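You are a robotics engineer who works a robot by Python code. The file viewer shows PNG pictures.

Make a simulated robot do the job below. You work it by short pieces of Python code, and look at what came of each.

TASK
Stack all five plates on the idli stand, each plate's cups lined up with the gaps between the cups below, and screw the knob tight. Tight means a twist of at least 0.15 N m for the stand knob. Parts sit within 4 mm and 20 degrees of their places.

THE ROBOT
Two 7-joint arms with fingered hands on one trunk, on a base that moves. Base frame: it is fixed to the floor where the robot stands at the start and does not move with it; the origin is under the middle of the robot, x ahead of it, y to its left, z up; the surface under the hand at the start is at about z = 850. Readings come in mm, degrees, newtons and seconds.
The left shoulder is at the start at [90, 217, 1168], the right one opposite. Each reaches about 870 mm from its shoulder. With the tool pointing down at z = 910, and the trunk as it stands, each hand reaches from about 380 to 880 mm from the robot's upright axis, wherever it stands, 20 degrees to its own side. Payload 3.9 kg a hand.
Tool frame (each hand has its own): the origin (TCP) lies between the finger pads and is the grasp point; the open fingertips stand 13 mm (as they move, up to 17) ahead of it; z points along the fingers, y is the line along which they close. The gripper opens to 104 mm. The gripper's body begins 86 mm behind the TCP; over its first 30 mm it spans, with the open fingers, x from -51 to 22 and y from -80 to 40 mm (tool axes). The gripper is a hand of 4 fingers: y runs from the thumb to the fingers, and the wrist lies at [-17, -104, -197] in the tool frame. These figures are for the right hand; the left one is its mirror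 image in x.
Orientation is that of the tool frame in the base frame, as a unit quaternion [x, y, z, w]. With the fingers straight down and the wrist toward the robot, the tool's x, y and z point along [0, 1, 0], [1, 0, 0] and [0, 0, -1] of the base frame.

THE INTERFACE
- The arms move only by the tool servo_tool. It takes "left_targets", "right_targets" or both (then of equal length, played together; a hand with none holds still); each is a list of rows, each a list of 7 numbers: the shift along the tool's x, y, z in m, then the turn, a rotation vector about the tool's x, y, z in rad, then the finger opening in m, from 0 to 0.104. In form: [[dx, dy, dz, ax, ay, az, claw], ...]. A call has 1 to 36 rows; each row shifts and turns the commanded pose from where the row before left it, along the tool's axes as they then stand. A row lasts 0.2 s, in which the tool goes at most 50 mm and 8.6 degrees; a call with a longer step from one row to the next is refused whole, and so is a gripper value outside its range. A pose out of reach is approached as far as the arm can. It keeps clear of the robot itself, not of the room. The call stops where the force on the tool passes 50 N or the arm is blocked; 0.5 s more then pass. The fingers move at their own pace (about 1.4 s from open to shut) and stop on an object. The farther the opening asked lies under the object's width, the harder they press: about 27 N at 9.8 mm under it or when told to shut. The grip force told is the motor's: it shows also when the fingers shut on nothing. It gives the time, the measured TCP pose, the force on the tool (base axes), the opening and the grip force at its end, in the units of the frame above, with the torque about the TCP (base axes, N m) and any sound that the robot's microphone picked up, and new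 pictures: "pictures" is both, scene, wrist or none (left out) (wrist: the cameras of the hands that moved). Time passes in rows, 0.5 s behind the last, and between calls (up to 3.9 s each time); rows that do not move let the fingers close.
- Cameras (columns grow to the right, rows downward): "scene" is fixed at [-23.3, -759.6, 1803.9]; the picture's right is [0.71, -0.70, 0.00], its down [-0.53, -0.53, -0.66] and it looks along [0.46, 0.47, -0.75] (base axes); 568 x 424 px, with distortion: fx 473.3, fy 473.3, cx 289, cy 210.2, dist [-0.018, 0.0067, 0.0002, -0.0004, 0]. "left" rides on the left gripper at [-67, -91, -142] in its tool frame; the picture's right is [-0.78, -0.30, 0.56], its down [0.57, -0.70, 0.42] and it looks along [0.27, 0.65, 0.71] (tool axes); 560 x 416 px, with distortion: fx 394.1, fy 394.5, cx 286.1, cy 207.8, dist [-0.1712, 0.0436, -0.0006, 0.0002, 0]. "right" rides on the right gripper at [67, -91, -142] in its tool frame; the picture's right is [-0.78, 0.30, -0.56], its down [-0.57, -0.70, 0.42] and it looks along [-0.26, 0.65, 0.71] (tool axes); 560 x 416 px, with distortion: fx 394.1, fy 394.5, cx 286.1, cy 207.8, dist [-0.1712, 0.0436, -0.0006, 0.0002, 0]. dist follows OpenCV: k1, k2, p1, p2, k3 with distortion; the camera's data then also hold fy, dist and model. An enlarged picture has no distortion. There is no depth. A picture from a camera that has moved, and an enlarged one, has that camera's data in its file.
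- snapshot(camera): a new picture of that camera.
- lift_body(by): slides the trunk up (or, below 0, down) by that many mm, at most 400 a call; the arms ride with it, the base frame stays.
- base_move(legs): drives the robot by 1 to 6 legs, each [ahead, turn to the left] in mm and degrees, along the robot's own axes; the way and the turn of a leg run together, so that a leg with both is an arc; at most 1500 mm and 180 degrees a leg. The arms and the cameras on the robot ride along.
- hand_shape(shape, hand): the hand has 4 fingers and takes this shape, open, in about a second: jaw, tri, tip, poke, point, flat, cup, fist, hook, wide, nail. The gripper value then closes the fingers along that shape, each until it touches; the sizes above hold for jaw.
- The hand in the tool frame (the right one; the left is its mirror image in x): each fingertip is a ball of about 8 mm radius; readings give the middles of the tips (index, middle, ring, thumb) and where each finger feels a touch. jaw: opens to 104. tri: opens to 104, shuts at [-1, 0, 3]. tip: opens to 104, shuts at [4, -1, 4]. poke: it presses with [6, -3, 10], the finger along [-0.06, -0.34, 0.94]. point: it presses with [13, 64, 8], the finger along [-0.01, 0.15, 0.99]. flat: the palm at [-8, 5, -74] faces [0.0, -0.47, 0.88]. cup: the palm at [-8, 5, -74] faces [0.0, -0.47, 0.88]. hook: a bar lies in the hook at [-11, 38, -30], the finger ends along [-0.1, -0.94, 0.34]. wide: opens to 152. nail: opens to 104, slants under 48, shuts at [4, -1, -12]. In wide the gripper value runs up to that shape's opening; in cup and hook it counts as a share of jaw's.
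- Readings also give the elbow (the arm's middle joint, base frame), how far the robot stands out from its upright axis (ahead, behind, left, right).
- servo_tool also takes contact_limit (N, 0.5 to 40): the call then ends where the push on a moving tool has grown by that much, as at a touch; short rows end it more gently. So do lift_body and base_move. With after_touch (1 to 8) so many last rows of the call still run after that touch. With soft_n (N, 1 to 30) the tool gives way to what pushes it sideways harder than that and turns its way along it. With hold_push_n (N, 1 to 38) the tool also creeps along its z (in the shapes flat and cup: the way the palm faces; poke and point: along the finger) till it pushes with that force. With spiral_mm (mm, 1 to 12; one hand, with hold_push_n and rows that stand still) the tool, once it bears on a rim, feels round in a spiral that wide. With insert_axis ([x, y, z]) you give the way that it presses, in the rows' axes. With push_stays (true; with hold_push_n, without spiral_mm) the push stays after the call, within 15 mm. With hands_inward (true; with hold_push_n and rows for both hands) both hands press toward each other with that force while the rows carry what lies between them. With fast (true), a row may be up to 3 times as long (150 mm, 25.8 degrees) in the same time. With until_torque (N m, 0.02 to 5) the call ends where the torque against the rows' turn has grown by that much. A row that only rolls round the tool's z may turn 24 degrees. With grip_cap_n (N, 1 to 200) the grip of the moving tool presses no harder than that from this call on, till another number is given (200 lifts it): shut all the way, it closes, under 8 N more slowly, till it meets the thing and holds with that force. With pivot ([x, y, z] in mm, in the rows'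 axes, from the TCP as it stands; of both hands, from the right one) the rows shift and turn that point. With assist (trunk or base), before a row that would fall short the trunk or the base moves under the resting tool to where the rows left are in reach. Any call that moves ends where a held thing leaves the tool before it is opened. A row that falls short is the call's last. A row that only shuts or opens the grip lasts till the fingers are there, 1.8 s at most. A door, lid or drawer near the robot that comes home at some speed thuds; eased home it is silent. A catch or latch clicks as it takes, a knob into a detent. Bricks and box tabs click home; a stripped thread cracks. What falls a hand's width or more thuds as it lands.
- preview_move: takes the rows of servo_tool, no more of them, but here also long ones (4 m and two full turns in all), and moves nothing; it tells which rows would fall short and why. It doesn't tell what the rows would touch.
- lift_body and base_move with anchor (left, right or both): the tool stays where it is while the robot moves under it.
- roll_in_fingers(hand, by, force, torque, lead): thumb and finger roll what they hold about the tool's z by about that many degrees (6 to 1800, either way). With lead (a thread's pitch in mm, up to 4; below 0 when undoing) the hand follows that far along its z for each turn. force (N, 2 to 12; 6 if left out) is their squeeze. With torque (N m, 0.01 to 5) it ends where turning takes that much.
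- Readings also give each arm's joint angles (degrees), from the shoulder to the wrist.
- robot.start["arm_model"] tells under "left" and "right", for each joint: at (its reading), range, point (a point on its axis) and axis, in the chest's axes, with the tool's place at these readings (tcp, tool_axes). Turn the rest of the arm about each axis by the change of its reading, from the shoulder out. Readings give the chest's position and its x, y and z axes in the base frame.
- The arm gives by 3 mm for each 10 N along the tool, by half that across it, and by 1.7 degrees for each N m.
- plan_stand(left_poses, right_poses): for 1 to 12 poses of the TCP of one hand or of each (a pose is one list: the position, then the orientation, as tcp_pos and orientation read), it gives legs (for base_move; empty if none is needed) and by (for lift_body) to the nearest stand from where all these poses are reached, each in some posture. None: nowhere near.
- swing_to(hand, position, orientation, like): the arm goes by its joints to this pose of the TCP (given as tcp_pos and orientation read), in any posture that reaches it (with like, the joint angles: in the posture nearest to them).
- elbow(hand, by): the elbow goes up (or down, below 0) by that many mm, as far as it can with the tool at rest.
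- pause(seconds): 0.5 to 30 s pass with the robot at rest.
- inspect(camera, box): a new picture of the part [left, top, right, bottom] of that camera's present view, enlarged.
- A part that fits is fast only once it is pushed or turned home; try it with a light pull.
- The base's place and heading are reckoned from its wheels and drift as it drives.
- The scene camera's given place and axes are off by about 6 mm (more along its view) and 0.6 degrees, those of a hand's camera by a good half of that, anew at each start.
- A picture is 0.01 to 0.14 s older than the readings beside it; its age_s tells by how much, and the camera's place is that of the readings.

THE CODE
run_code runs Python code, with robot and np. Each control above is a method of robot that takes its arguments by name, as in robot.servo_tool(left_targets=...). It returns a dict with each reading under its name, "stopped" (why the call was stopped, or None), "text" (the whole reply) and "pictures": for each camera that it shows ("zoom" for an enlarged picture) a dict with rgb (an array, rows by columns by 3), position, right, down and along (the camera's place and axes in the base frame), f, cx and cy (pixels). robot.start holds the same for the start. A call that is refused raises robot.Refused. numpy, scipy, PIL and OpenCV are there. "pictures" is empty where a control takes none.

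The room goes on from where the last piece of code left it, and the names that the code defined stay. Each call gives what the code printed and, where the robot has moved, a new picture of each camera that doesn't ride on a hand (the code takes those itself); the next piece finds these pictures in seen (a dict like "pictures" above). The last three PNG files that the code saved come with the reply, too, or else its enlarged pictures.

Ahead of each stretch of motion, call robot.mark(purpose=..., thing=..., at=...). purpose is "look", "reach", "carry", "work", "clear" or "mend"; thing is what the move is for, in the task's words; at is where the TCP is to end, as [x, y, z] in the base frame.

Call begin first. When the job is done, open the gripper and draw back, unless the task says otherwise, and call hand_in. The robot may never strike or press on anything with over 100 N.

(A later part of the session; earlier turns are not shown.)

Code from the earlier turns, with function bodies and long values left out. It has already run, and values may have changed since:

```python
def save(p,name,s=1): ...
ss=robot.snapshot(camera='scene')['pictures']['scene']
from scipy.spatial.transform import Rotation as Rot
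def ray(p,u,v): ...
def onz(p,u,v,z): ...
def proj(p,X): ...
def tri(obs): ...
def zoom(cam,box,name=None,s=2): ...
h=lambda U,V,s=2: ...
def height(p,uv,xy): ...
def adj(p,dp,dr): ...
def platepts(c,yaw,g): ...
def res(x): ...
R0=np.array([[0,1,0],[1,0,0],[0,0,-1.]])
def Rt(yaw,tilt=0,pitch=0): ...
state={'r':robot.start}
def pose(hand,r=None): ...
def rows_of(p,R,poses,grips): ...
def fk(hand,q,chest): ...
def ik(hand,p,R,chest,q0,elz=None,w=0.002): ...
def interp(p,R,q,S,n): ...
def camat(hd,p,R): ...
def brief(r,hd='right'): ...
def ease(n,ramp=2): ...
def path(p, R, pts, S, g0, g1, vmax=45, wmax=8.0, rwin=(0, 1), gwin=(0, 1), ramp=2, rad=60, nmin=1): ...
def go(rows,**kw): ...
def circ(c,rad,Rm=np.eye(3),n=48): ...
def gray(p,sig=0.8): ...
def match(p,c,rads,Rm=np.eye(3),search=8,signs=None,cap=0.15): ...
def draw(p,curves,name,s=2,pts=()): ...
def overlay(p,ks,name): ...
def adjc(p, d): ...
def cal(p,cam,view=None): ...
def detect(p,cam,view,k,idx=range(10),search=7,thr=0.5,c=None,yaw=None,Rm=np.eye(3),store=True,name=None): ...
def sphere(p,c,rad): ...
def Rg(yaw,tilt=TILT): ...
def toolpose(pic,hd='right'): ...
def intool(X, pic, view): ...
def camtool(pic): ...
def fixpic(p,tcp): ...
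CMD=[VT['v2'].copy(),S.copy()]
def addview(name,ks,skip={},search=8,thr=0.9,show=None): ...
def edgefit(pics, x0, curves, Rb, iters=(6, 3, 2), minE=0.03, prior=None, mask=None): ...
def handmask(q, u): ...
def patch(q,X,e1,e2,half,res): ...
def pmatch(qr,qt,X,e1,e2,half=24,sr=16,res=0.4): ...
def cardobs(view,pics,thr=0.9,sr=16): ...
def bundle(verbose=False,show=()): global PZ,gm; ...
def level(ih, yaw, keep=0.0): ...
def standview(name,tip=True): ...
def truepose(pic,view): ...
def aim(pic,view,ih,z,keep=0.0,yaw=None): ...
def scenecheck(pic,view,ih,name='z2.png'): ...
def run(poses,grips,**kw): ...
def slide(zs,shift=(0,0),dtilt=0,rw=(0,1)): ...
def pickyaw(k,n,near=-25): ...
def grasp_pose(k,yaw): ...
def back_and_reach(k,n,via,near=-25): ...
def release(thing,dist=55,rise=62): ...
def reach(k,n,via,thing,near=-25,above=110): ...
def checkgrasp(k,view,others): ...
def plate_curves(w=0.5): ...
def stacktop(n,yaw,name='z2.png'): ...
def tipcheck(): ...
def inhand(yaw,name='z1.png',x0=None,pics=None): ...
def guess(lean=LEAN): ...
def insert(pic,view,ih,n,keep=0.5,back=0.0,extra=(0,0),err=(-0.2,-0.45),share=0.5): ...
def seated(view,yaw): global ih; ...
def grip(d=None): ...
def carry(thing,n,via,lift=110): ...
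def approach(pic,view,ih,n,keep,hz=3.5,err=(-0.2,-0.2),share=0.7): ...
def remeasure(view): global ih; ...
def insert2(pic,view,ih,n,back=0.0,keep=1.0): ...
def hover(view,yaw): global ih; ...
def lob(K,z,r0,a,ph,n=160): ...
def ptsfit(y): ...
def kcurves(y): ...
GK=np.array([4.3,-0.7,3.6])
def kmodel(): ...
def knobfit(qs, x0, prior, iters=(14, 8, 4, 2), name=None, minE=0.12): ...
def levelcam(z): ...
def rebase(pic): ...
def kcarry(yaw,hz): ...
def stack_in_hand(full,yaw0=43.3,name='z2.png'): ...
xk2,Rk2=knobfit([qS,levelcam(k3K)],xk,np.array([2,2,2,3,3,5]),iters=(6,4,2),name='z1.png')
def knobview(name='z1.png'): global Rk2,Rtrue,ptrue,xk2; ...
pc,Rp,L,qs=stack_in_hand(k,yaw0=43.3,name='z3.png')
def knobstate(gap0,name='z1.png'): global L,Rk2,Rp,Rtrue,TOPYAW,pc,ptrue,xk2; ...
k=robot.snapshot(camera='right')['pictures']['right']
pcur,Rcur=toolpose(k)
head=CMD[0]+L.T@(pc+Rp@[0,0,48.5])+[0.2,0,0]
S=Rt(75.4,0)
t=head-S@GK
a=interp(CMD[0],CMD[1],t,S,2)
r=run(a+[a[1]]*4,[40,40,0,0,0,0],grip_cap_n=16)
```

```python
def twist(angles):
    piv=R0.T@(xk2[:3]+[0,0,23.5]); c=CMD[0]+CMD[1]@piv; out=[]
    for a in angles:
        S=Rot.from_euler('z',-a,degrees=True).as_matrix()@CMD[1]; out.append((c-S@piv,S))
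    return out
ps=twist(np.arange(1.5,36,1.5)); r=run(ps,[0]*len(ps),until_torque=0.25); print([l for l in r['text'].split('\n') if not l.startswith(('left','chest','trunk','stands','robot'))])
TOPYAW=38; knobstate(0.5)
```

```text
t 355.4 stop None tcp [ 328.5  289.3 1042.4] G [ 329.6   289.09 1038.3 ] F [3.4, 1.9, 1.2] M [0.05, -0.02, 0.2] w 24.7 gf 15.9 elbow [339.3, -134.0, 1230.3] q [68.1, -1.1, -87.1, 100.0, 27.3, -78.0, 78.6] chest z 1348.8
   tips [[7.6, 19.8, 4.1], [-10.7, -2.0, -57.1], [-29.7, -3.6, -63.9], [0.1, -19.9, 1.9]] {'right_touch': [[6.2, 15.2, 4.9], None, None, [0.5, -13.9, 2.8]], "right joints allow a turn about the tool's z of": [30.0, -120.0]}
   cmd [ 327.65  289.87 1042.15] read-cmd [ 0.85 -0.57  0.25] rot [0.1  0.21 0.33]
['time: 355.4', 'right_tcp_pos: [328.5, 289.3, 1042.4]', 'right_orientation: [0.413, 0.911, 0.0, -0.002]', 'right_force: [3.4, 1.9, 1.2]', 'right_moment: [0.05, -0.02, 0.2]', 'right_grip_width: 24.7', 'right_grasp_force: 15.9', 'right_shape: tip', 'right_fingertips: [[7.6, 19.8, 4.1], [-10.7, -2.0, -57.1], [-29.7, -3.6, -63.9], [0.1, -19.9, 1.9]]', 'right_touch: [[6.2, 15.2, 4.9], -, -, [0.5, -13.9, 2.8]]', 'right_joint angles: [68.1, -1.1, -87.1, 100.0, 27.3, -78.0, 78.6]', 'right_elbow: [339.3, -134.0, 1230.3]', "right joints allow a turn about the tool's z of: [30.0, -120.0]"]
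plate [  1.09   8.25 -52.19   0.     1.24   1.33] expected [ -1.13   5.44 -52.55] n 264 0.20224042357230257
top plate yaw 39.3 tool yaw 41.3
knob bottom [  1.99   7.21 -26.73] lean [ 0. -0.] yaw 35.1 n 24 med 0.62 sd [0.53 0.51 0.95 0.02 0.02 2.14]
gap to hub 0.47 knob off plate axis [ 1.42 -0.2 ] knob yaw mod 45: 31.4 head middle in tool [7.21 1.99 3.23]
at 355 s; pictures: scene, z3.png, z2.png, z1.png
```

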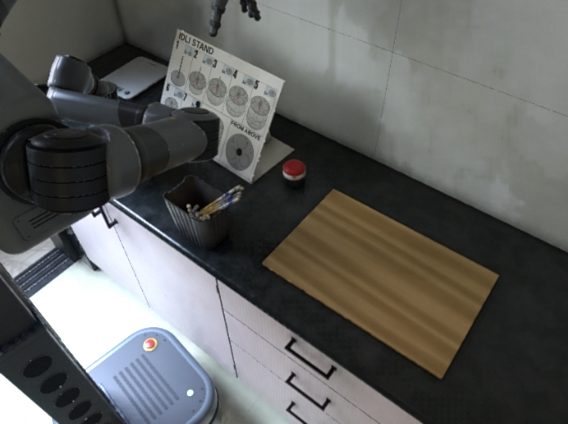

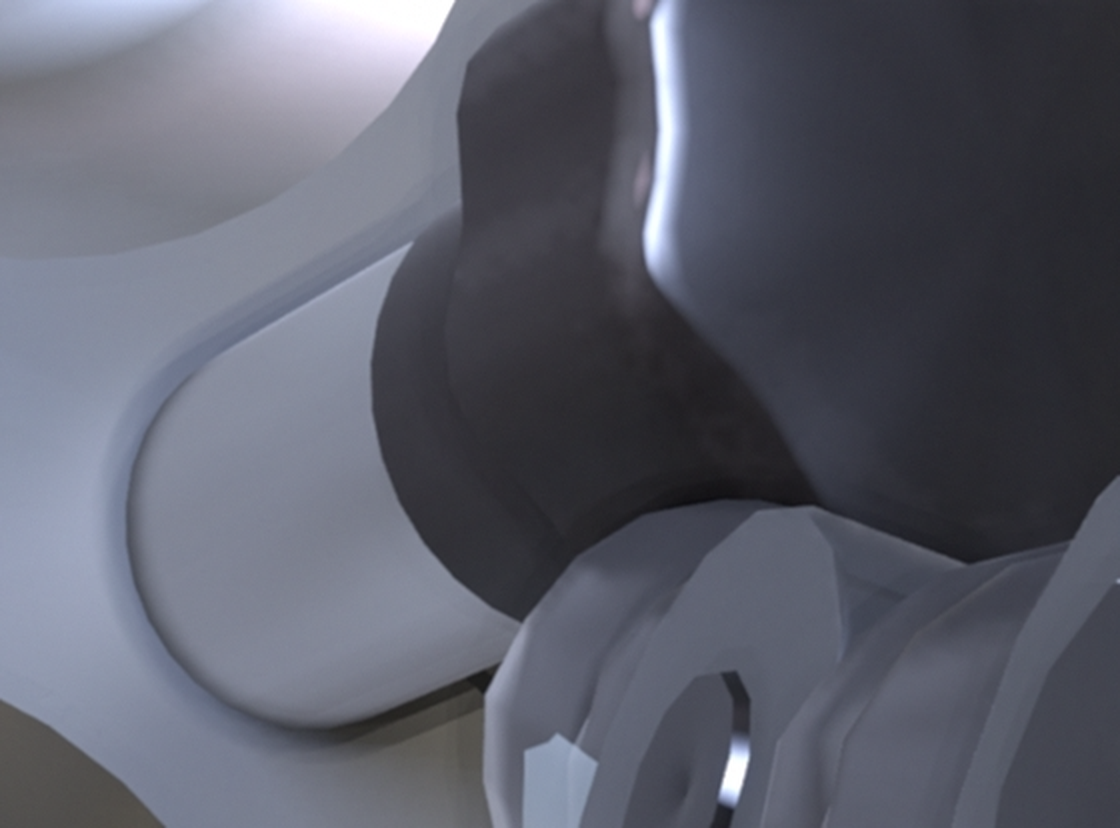

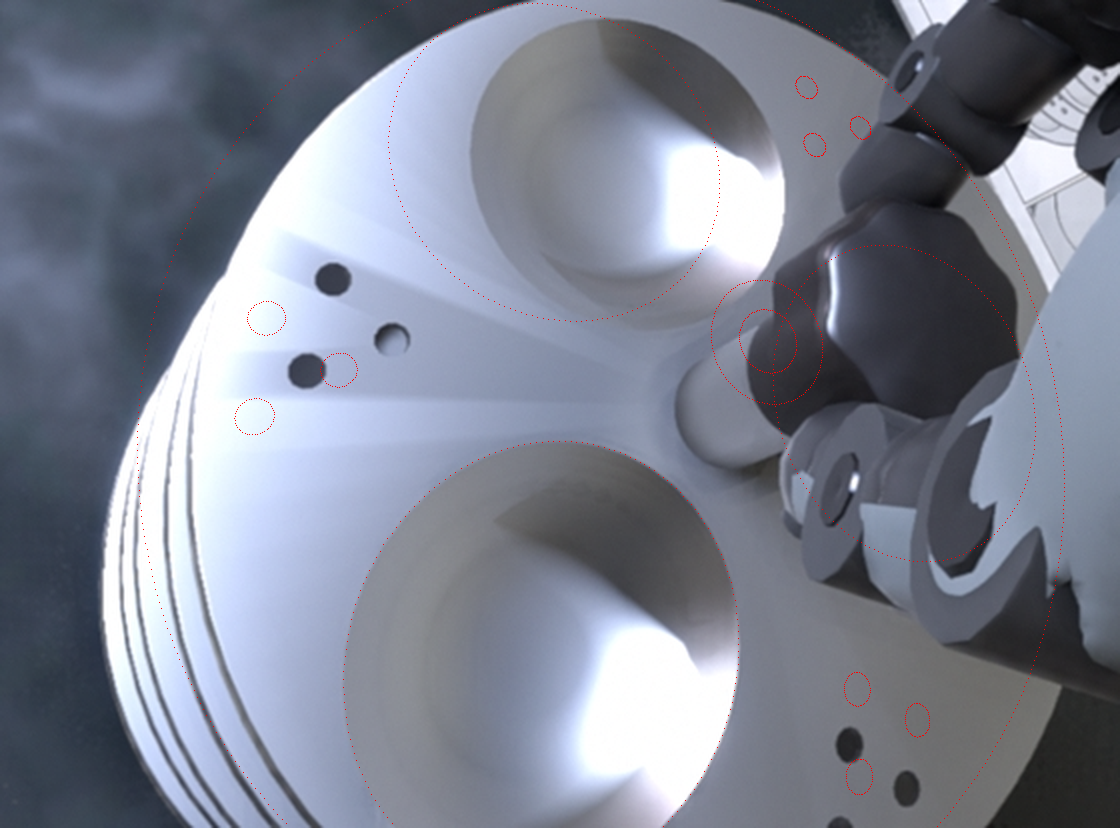

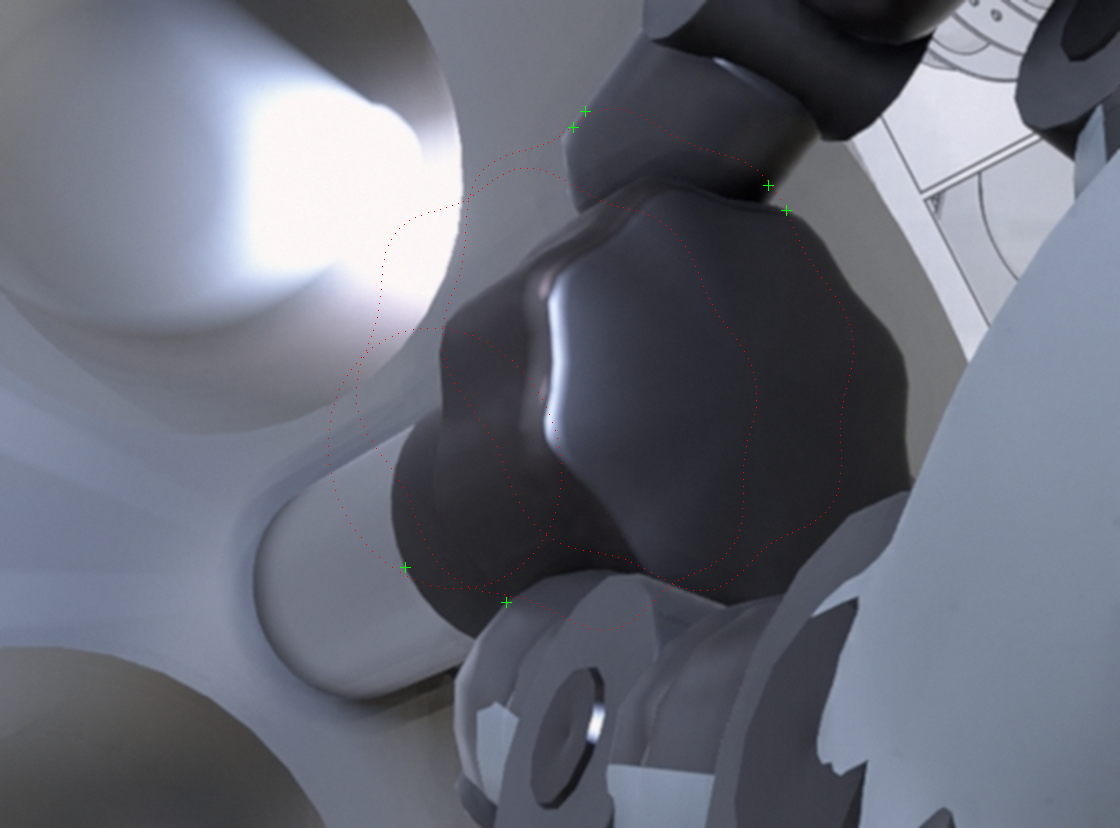

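```python
import inspect as _i
k=robot.snapshot(camera='right')['pictures']['right']; save(k,'z1.png',2)
for y0 in (24,28,32,36):
    pc,Rp,L,qs=stack_in_hand(k,yaw0=y0); ax=L.T@Rp[:,0]; print(y0,'-> top plate yaw %.1f'%np.degrees(np.arctan2(ax[1],ax[0])), 'centre base', toolpose(k)[0]+L.T@pc)
u=proj(cal(ss,'scene'),np.array([324.9,292.8,930.]))[0]; print(u)
z=zoom('scene',[u[0]-70,u[1]-60,u[0]+70,u[1]+50],'z3.png')
```

```text
plate [  0.99   2.91 -60.09   0.05  -5.66   1.72] expected [ -1.13   5.44 -52.55] n 280 0.42777600048796394
24 -> top plate yaw 25.7 centre base [327.54 292.3  982.56]
plate [  0.56   1.31 -52.22   0.16   0.1    2.04] expected [ -1.13   5.44 -52.55] n 648 0.26636951266841735
28 -> top plate yaw 30.0 centre base [328.29 290.81 990.42]
plate [  0.56   1.31 -52.21   0.16   0.11  -1.96] expected [ -1.13   5.44 -52.55] n 645 0.26459428070298824
32 -> top plate yaw 30.0 centre base [328.29 290.81 990.43]
plate [  0.88   4.23 -52.35  -0.67   0.86  -2.09] expected [ -1.13   5.44 -52.55] n 278 0.19578194723423767
36 -> top plate yaw 33.9 centre base [326.61 293.22 990.3 ]
[115.34 151.06]
at 355 s; pictures: z1.png, z2.png, z3.png
```

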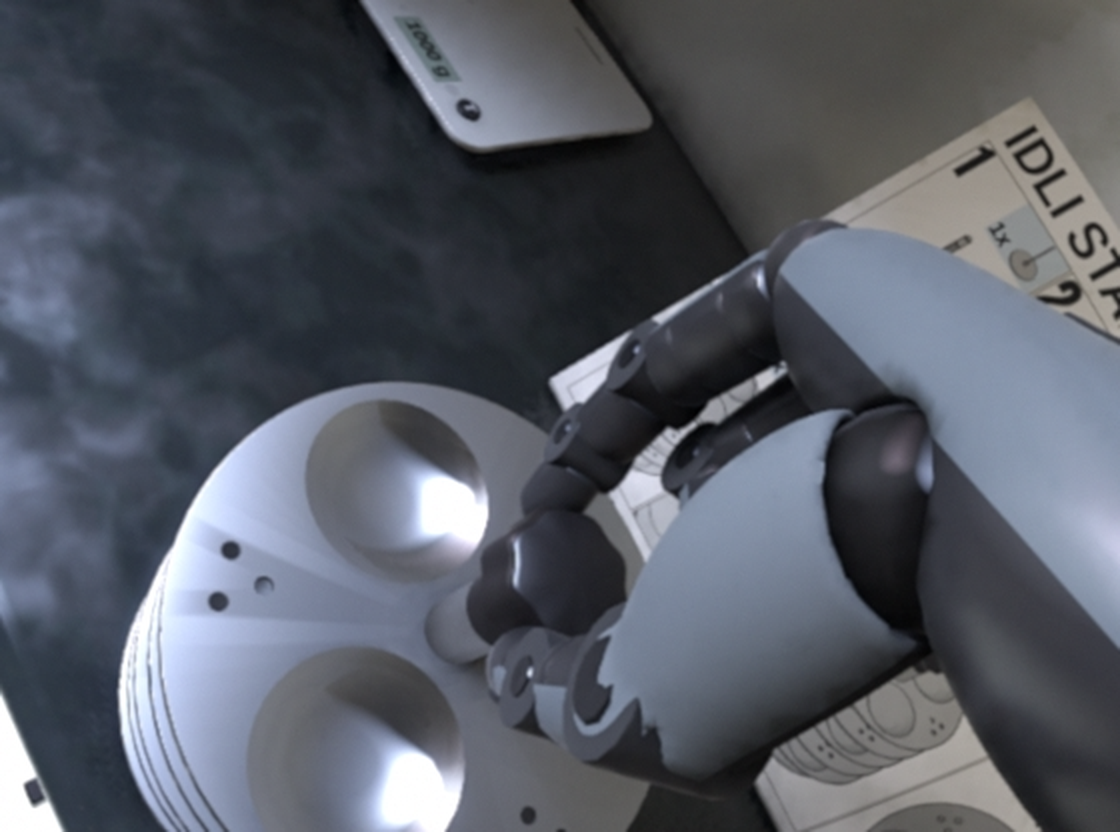

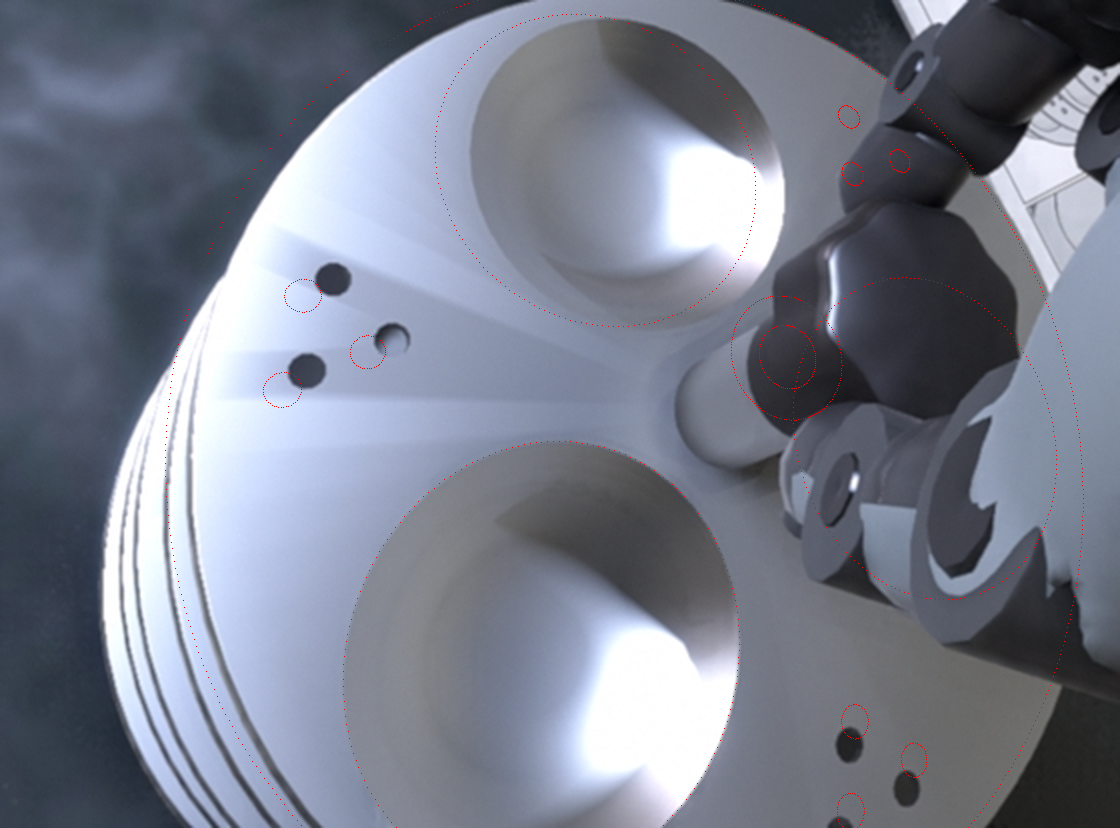

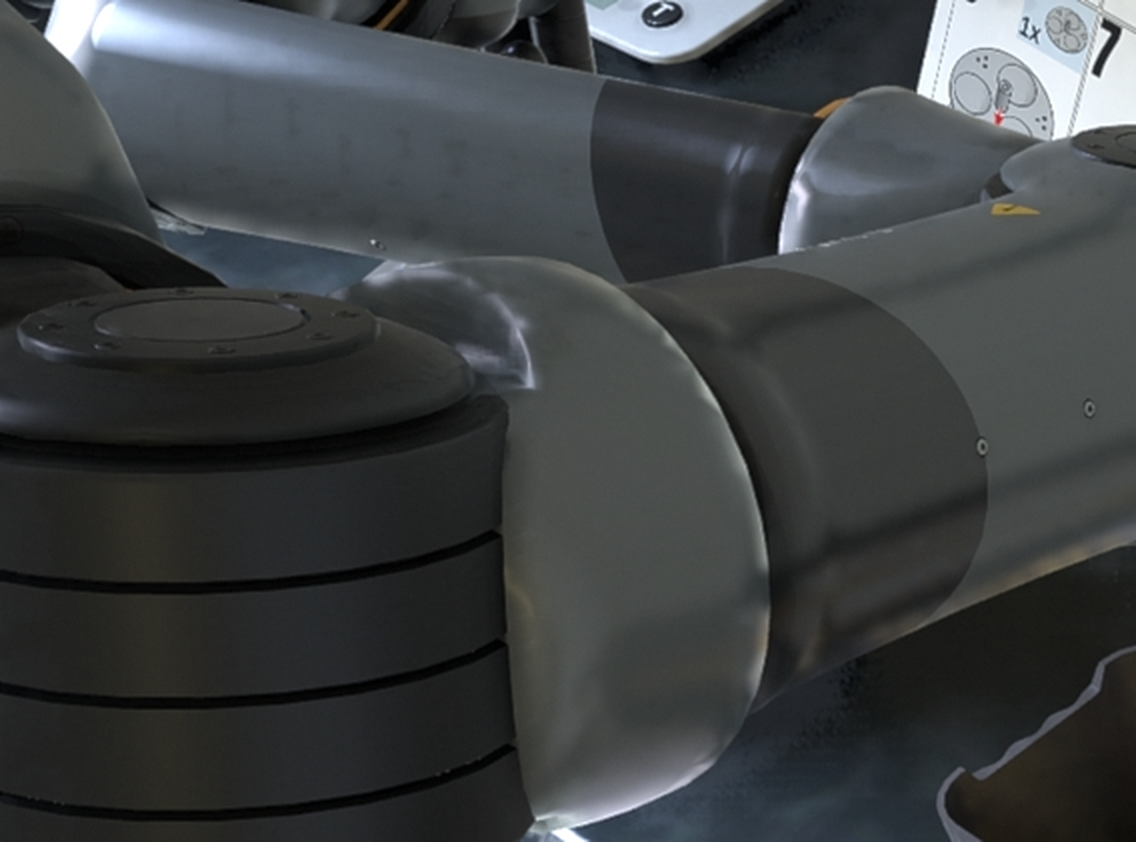

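```python
r=robot.pause(seconds=1.0); print(r['text'][:1600])
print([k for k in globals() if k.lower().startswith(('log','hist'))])
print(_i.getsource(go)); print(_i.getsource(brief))
```

```text
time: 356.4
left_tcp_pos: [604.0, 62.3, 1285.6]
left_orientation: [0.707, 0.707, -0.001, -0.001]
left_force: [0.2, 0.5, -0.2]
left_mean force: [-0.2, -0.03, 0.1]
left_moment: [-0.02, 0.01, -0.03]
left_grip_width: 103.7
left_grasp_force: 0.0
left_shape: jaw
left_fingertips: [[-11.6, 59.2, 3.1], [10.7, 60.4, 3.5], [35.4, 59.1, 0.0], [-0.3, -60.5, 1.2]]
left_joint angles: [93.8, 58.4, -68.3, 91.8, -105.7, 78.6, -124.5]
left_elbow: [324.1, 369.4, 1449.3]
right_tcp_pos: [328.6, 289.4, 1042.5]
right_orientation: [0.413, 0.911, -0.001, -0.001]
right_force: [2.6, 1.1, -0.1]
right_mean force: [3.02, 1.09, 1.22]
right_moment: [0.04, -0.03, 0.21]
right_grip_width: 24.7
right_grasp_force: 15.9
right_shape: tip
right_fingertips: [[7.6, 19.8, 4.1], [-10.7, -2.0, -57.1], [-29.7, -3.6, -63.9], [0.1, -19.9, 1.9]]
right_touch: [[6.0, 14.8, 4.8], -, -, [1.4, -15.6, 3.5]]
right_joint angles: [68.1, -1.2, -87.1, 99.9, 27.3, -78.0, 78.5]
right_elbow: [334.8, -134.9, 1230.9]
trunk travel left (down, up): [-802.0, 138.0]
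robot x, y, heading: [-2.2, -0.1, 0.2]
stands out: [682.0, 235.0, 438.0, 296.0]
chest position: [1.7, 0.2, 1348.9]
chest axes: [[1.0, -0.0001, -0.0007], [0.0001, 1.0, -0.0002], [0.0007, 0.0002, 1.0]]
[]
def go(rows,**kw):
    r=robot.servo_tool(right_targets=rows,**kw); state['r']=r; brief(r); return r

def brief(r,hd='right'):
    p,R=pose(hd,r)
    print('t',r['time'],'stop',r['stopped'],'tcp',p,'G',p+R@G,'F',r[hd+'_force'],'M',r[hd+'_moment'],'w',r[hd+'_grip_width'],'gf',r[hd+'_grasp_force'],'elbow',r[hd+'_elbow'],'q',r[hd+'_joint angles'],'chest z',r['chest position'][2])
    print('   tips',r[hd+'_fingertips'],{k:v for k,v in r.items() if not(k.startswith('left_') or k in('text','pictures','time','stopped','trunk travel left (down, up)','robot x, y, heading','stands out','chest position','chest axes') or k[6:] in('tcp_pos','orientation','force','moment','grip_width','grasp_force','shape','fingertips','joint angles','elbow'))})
at 356 s; pictures: scene
```

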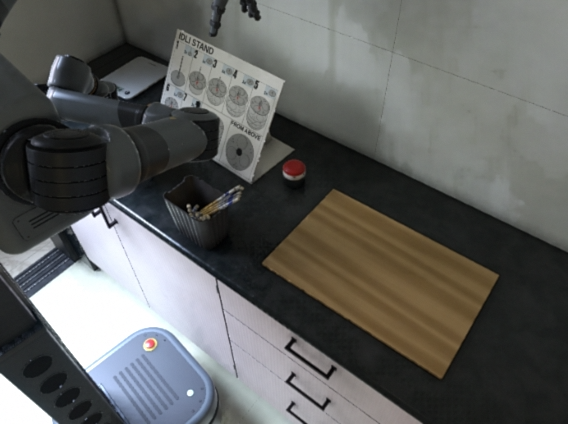

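```python
TOPYAW=30; knobstate(0.0)
print(CMD[0], pose('right')[0], np.degrees(Rot.from_matrix(pose('right')[1]@CMD[1].T).as_rotvec()))
print([ (np.round(p,1)) for p,S in twist([0,5,10,15])])
```

```text
plate [  0.5    1.26 -52.28   0.14   0.1   -0.  ] expected [ -1.15   5.37 -52.52] n 640 0.2569766982070274
top plate yaw 30.0 tool yaw 41.2
knob bottom [  0.39   0.92 -26.56] lean [ 0. -0.] yaw -1.8 n 166 med 0.32 sd [0.15 0.1  0.27 0.02 0.02 0.62]
gap to hub 0.72 knob off plate axis [ 0.2  -0.32] knob yaw mod 45: 39.4 head middle in tool [0.92 0.39 3.06]
[ 327.65  289.87 1042.15] [ 328.5  289.3 1042.4] [0.1  0.21 0.33]
[array([ 327.6,  289.9, 1042.1]), array([ 327.6,  289.8, 1042.1]), array([ 327.5,  289.8, 1042.1]), array([ 327.4,  289.8, 1042.1])]
at 356 s; pictures: z3.png, z2.png, z1.png
```

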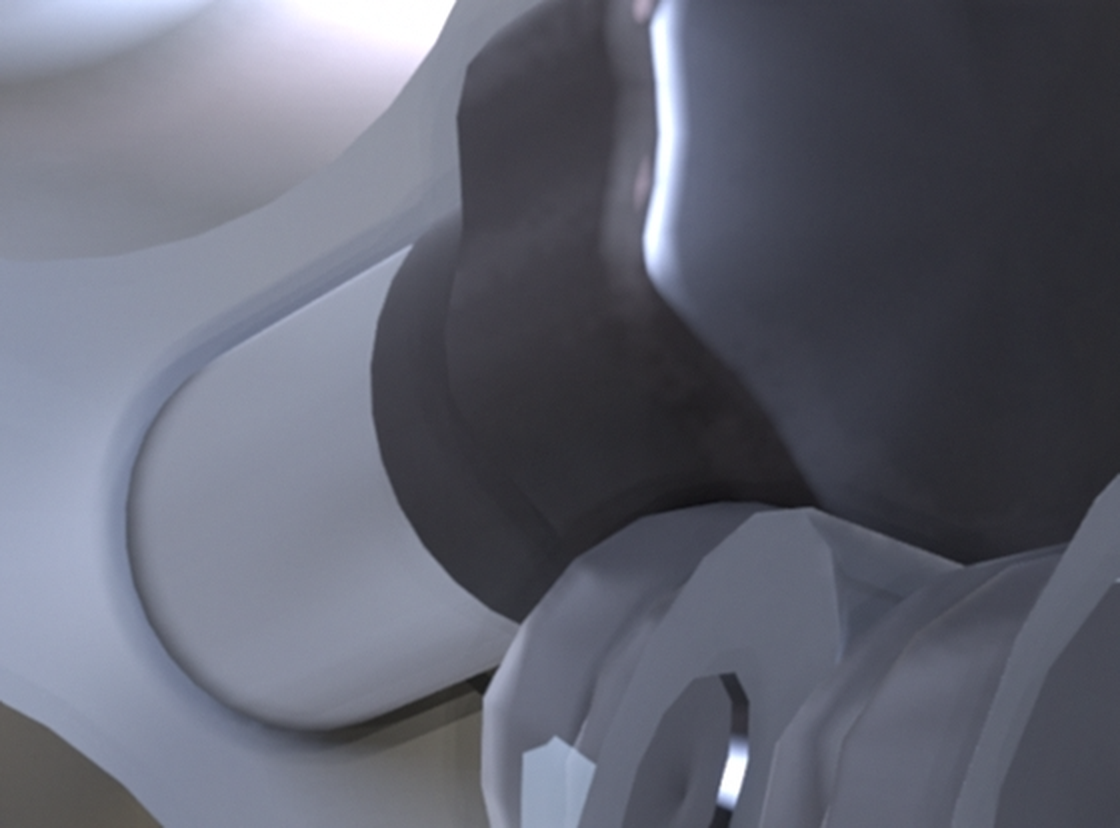

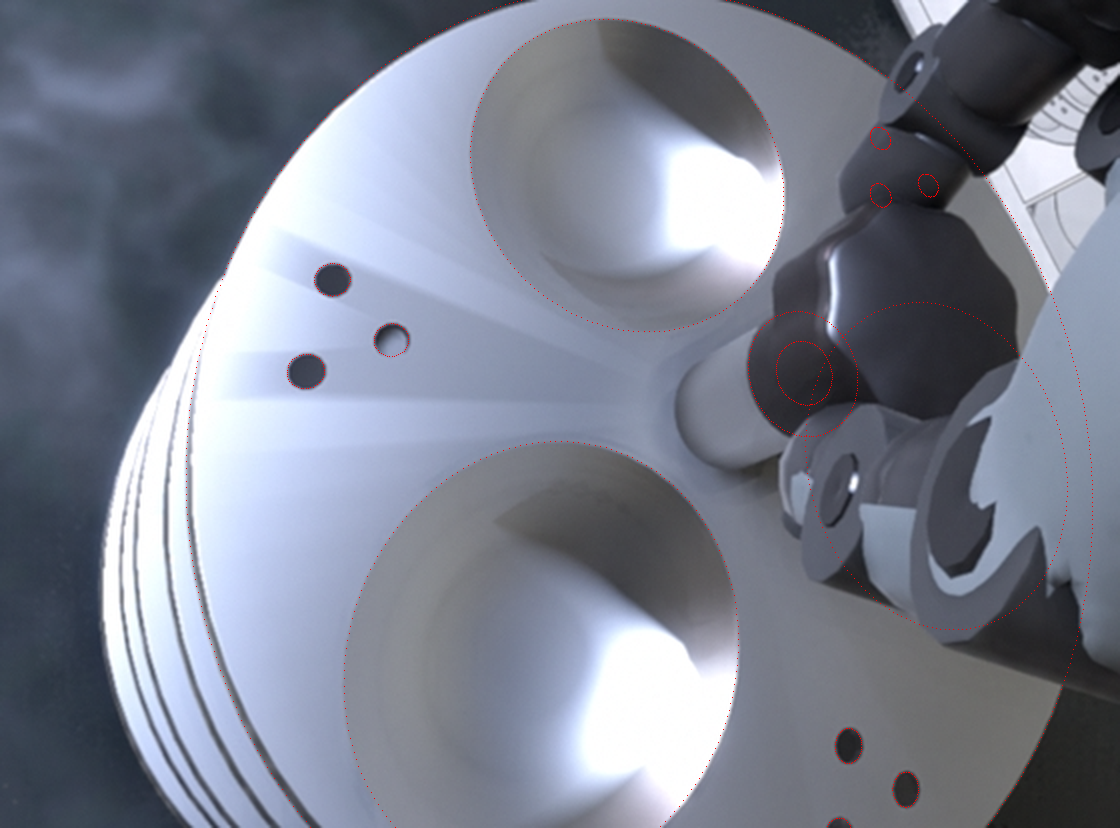

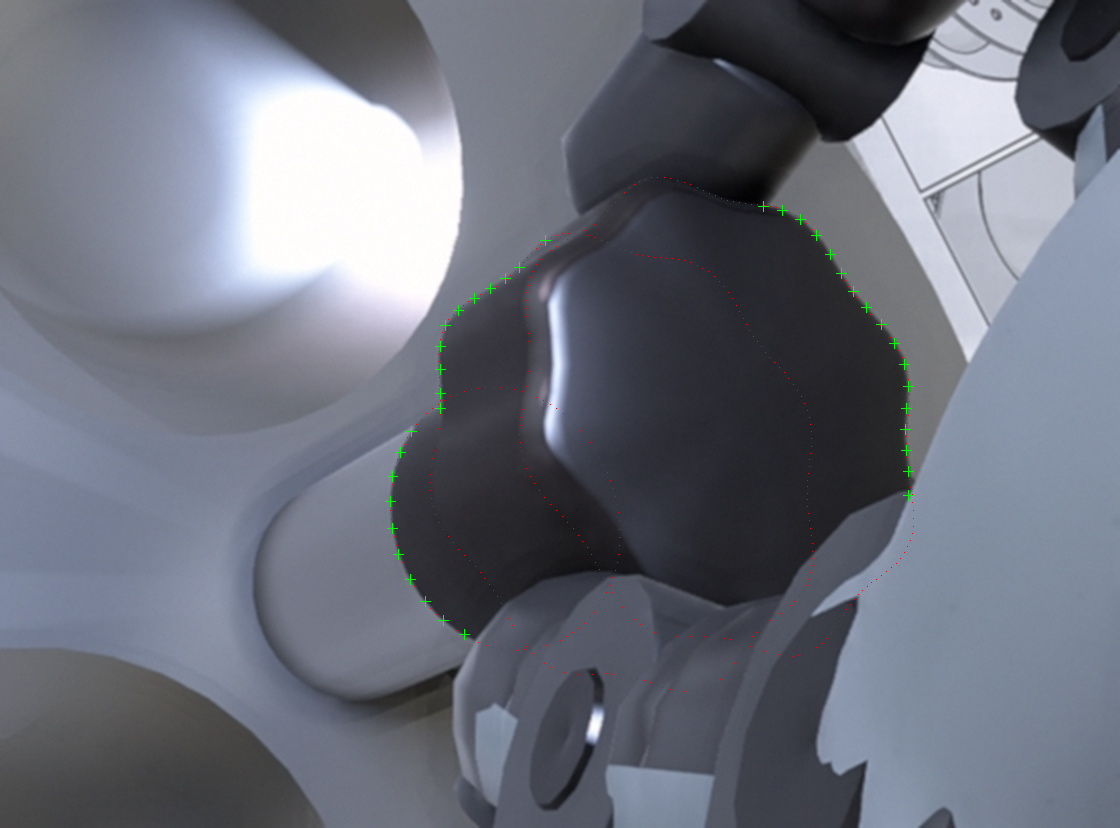

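```python
ang=[0,1,3,5,7,9,11,12,12]; dz=[1.8,3.0,3.5,3.5,3.5,3.5,3.5,3.5,3.5]
poses=[(p-np.array([0,0,d]),S) for (p,S),d in zip(twist(ang),dz)]
robot.mark(purpose='work',thing='stand knob',at=[float(v) for v in poses[-1][0]])
rows=rows_of(CMD[0],CMD[1],poses,[0]*len(poses)); print(np.round(rows,4)[:3])
r=run(poses,[0]*len(poses),until_torque=0.10)
print(r['text'][:200]); TOPYAW=28; knobstate(0.0)
```

```text
[[-0.   -0.    0.    0.    0.    0.    0.  ]
 [ 0.   -0.    0.    0.    0.    0.02  0.  ]
 [ 0.   -0.    0.    0.    0.    0.03  0.  ]]
t 358.4 stop None tcp [ 325.4  293.5 1041.2] G [ 326.46  293.1  1037.1 ] F [-0.8, 5.8, 3.2] M [0.05, -0.01, 0.06] w 24.6 gf 16.0 elbow [345.4, -104.4, 1281.2] q [79.6, -3.7, -92.3, 98.3, 34.1, -80.4, 98.1] chest z 1348.9
   tips [[8.0, 16.8, 3.8], [-10.7, -2.0, -57.1], [-29.7, -3.6, -63.9], [3.0, -18.8, 1.7]] {'right_touch': [[5.4, 14.6, 3.6], None, None, [1.6, -13.7, 2.7]], "right joints allow a turn about the tool's z of": [20.0, -70.0]}
   cmd [ 327.44  289.83 1038.65] read-cmd [-2.04  3.67  2.55] rot [ 0.55 -0.19  0.43]
time: 358.4
left_tcp_pos: [603.0, 63.2, 1285.2]
left_orientation: [0.707, 0.707, 0.0, 0.0]
left_force: [0.6, 0.1, 0.4]
left_moment: [-0.03, -0.01, -0.02]
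left_grip_width: 103.7
left_grasp_force: 0.1
l
plate [ -2.06  -1.43 -49.3   -1.85  -0.57  -1.21] expected [ -2.57   0.42 -51.27] n 317 0.3731814478137324
top plate yaw 26.8 tool yaw 29.3
knob bottom [ -4.43   1.13 -19.88] lean [0. 0.] yaw 11.8 n 41 med 1.28 sd [0.48 0.52 1.04 0.02 0.02 2.3 ]
gap to hub 4.51 knob off plate axis [-3.36  0.85] knob yaw mod 45: 41.0 head middle in tool [ 1.13 -4.43 -3.62]
at 358 s; pictures: scene, z3.png, z2.png, z1.png
```

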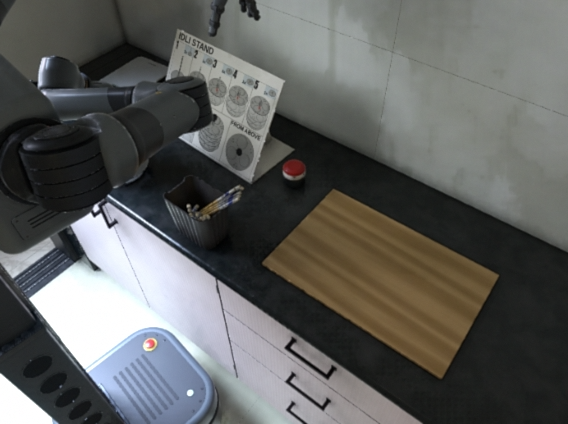

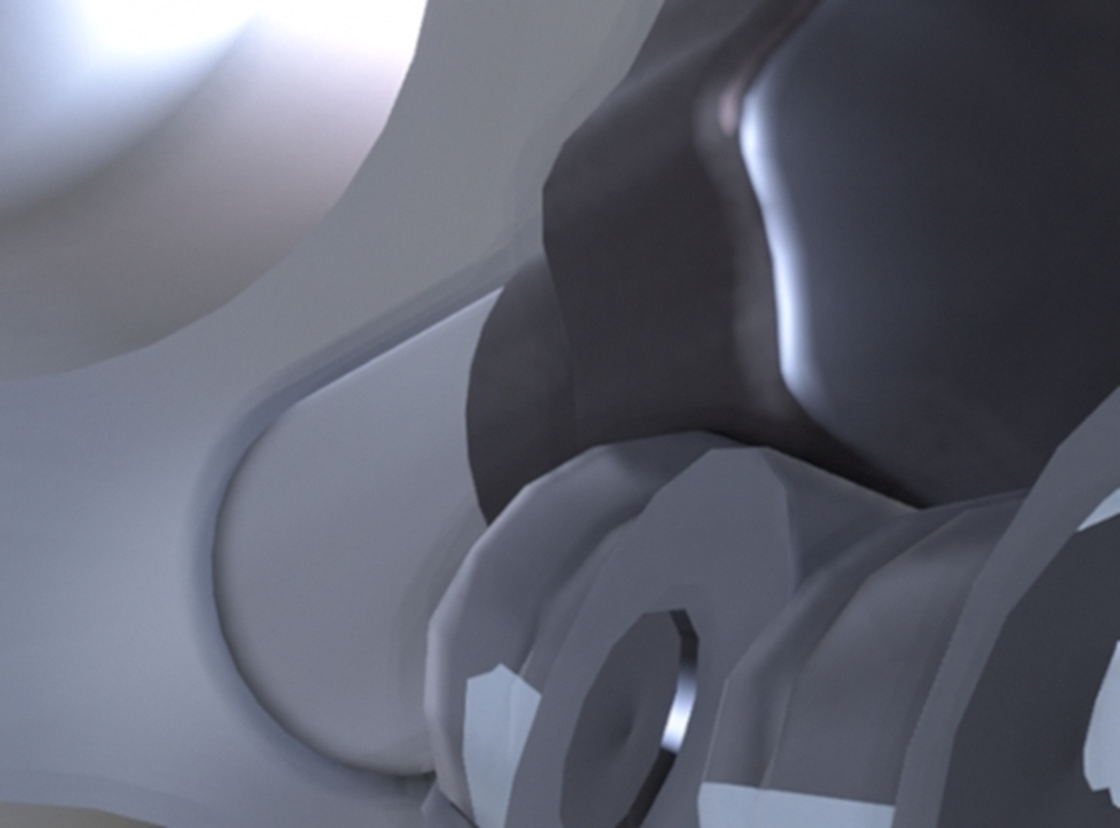

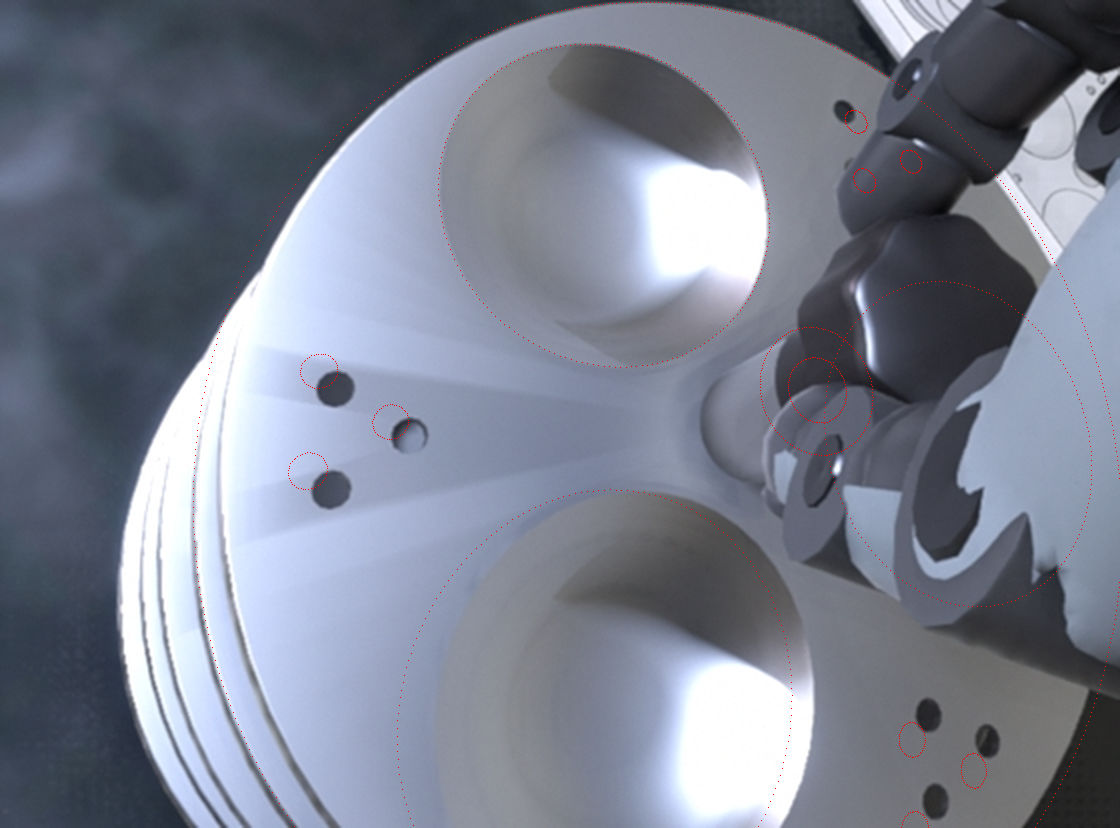

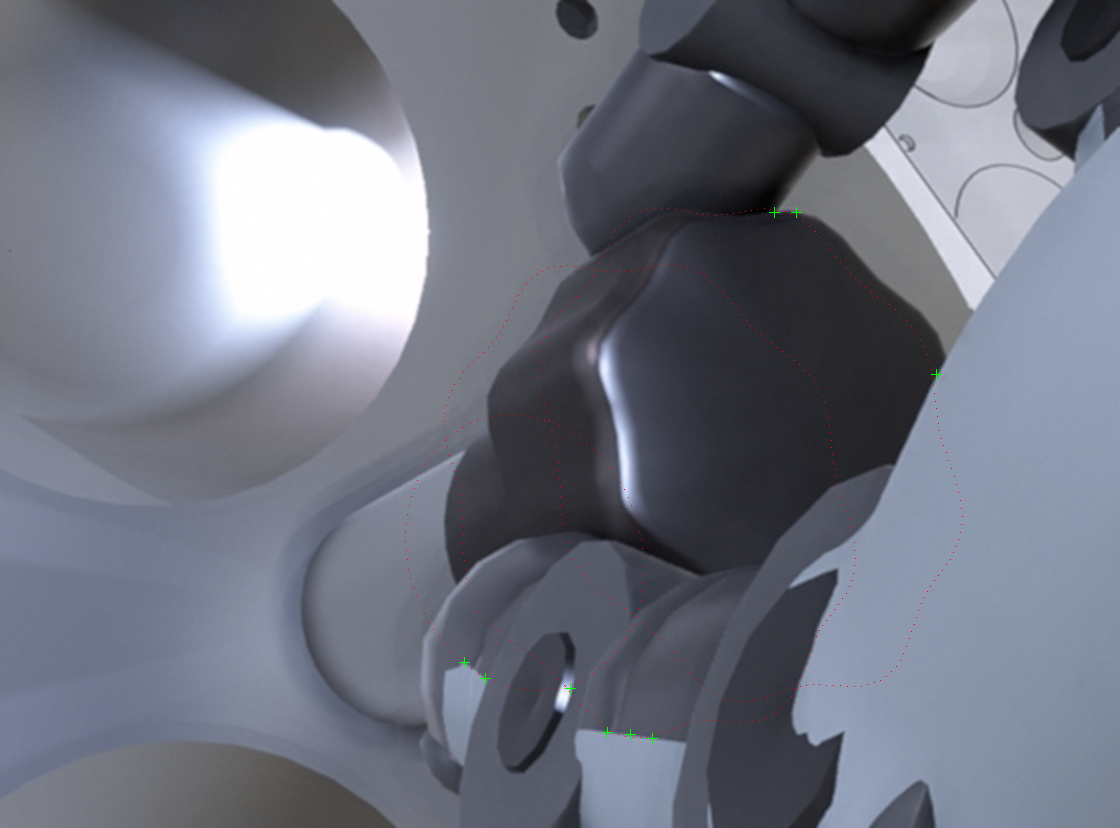

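```python
import io,contextlib
def stack_in_hand(full,yaw0=30,name='z2.png',c0=(328.3,290.8)):
    zs=[zoom('right',[50,195,330,416]),zoom('right',[165,280,245,345]),zoom('right',[55,215,200,390])]; qs=[levelcam(z) for z in zs]
    p,R=toolpose(full); L=R0@R.T
    def mask(q,u):
        X=np.stack([(u[:,0]-q['cx'])/q['f'],(u[:,1]-q['cy'])/q['f']],1)*394+[286,208]; return ~((X[:,0]>226)&(X[:,1]>245)&(X[:,1]<385))&(X[:,0]<300)
    cur=[(c_,rad,n,0,w) for c_,rad,n,sg,w in plate_curves(0.7)]; best=None
    for dx,dy,dyaw in [(0,0,0),(0,0,-3),(0,0,-6),(3,0,-3),(-3,0,-3),(0,3,-3),(0,-3,-3),(0,0,-10),(0,0,3)]:
        c=L@(np.array([c0[0]+dx,c0[1]+dy,990.3])-p); Rm=L@Rot.from_euler('z',yaw0+dyaw,degrees=True).as_matrix()
        x,s,M,world=edgefit(qs[:1],np.r_[c,0,0,0],cur,Rm,iters=(14,9,5,3),mask=mask,prior=np.array([3,3,.7,.2,.2,1]),minE=0.02)
        if best is None or len(s.fun)>best[0]: best=(len(s.fun),x,Rm)
    _,x,Rm=best
    x,s,M,world=edgefit(qs,x,cur,Rm,iters=(4,2),mask=mask,prior=np.array([3,3,3,.1,.1,1]),minE=0.02)
    draw(qs[0],[proj(qs[0],world(x,circ(np.array(c_,float),rad,n=2*n))) for c_,rad,n,_,_ in cur],name)
    Rp=Rm@Rot.from_rotvec(np.radians(x[3:])).as_matrix(); print('plate',x,'centre base',p+L.T@x[:3],'n',len(s.fun),np.median(np.abs(s.fun))); return x[:3],Rp,L,qs
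TOPYAW=30; knobstate(0.5)
```

```text
plate [  0.29  -2.89 -50.84   0.25   0.11   0.39] centre base [328.41 291.32 990.53] n 599 0.3084390607741126
top plate yaw 30.4 tool yaw 29.3
knob bottom [  0.31  -2.91 -24.76] lean [ 0. -0.] yaw 11.5 n 131 med 0.24 sd [0.22 0.13 0.33 0.02 0.02 0.51]
gap to hub 1.08 knob off plate axis [-0.02 -0.2 ] knob yaw mod 45: 40.8 head middle in tool [-2.91  0.31  1.26]
at 358 s; pictures: z3.png, z2.png, z1.png
```

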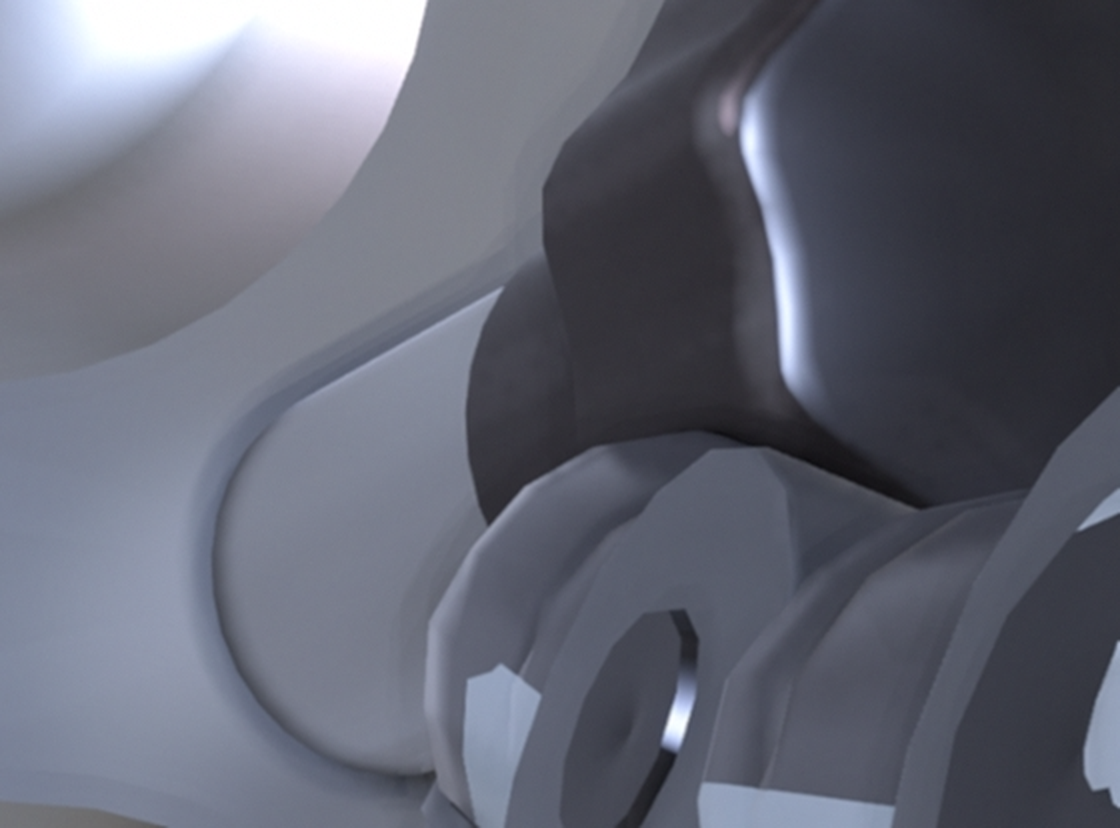

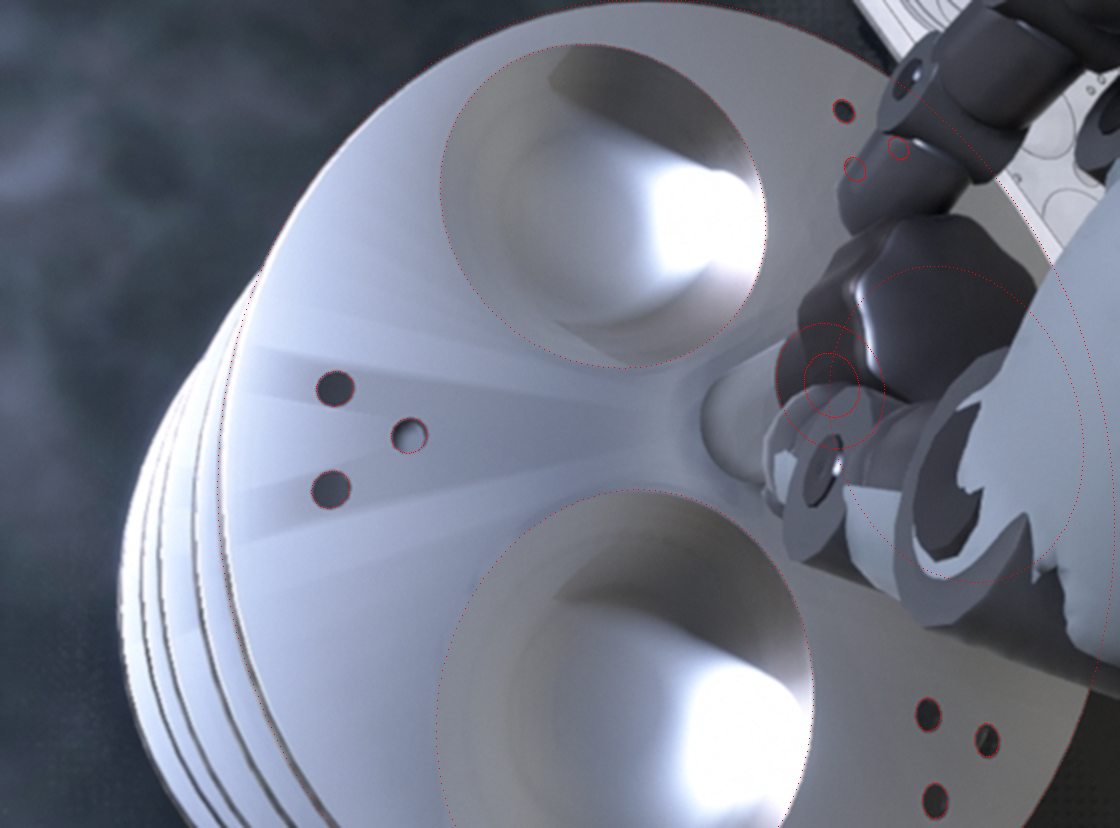

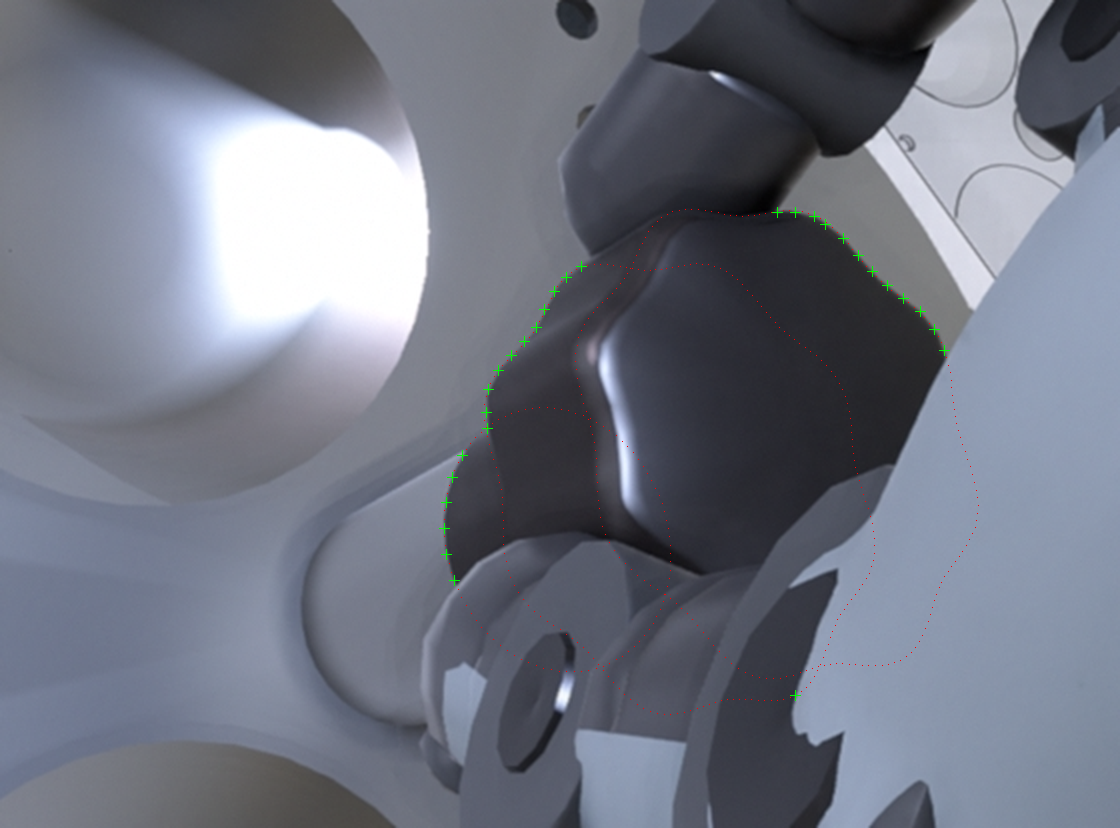

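```python
z=zoom('scene',[85,135,179,205],'z1.png')
z2=zoom('right',[90,255,160,320],'z2.png')
z3=zoom('right',[50,270,190,416],'z3.png')
```

```text
at 358 s; pictures: z1.png, z2.png, z3.png
```

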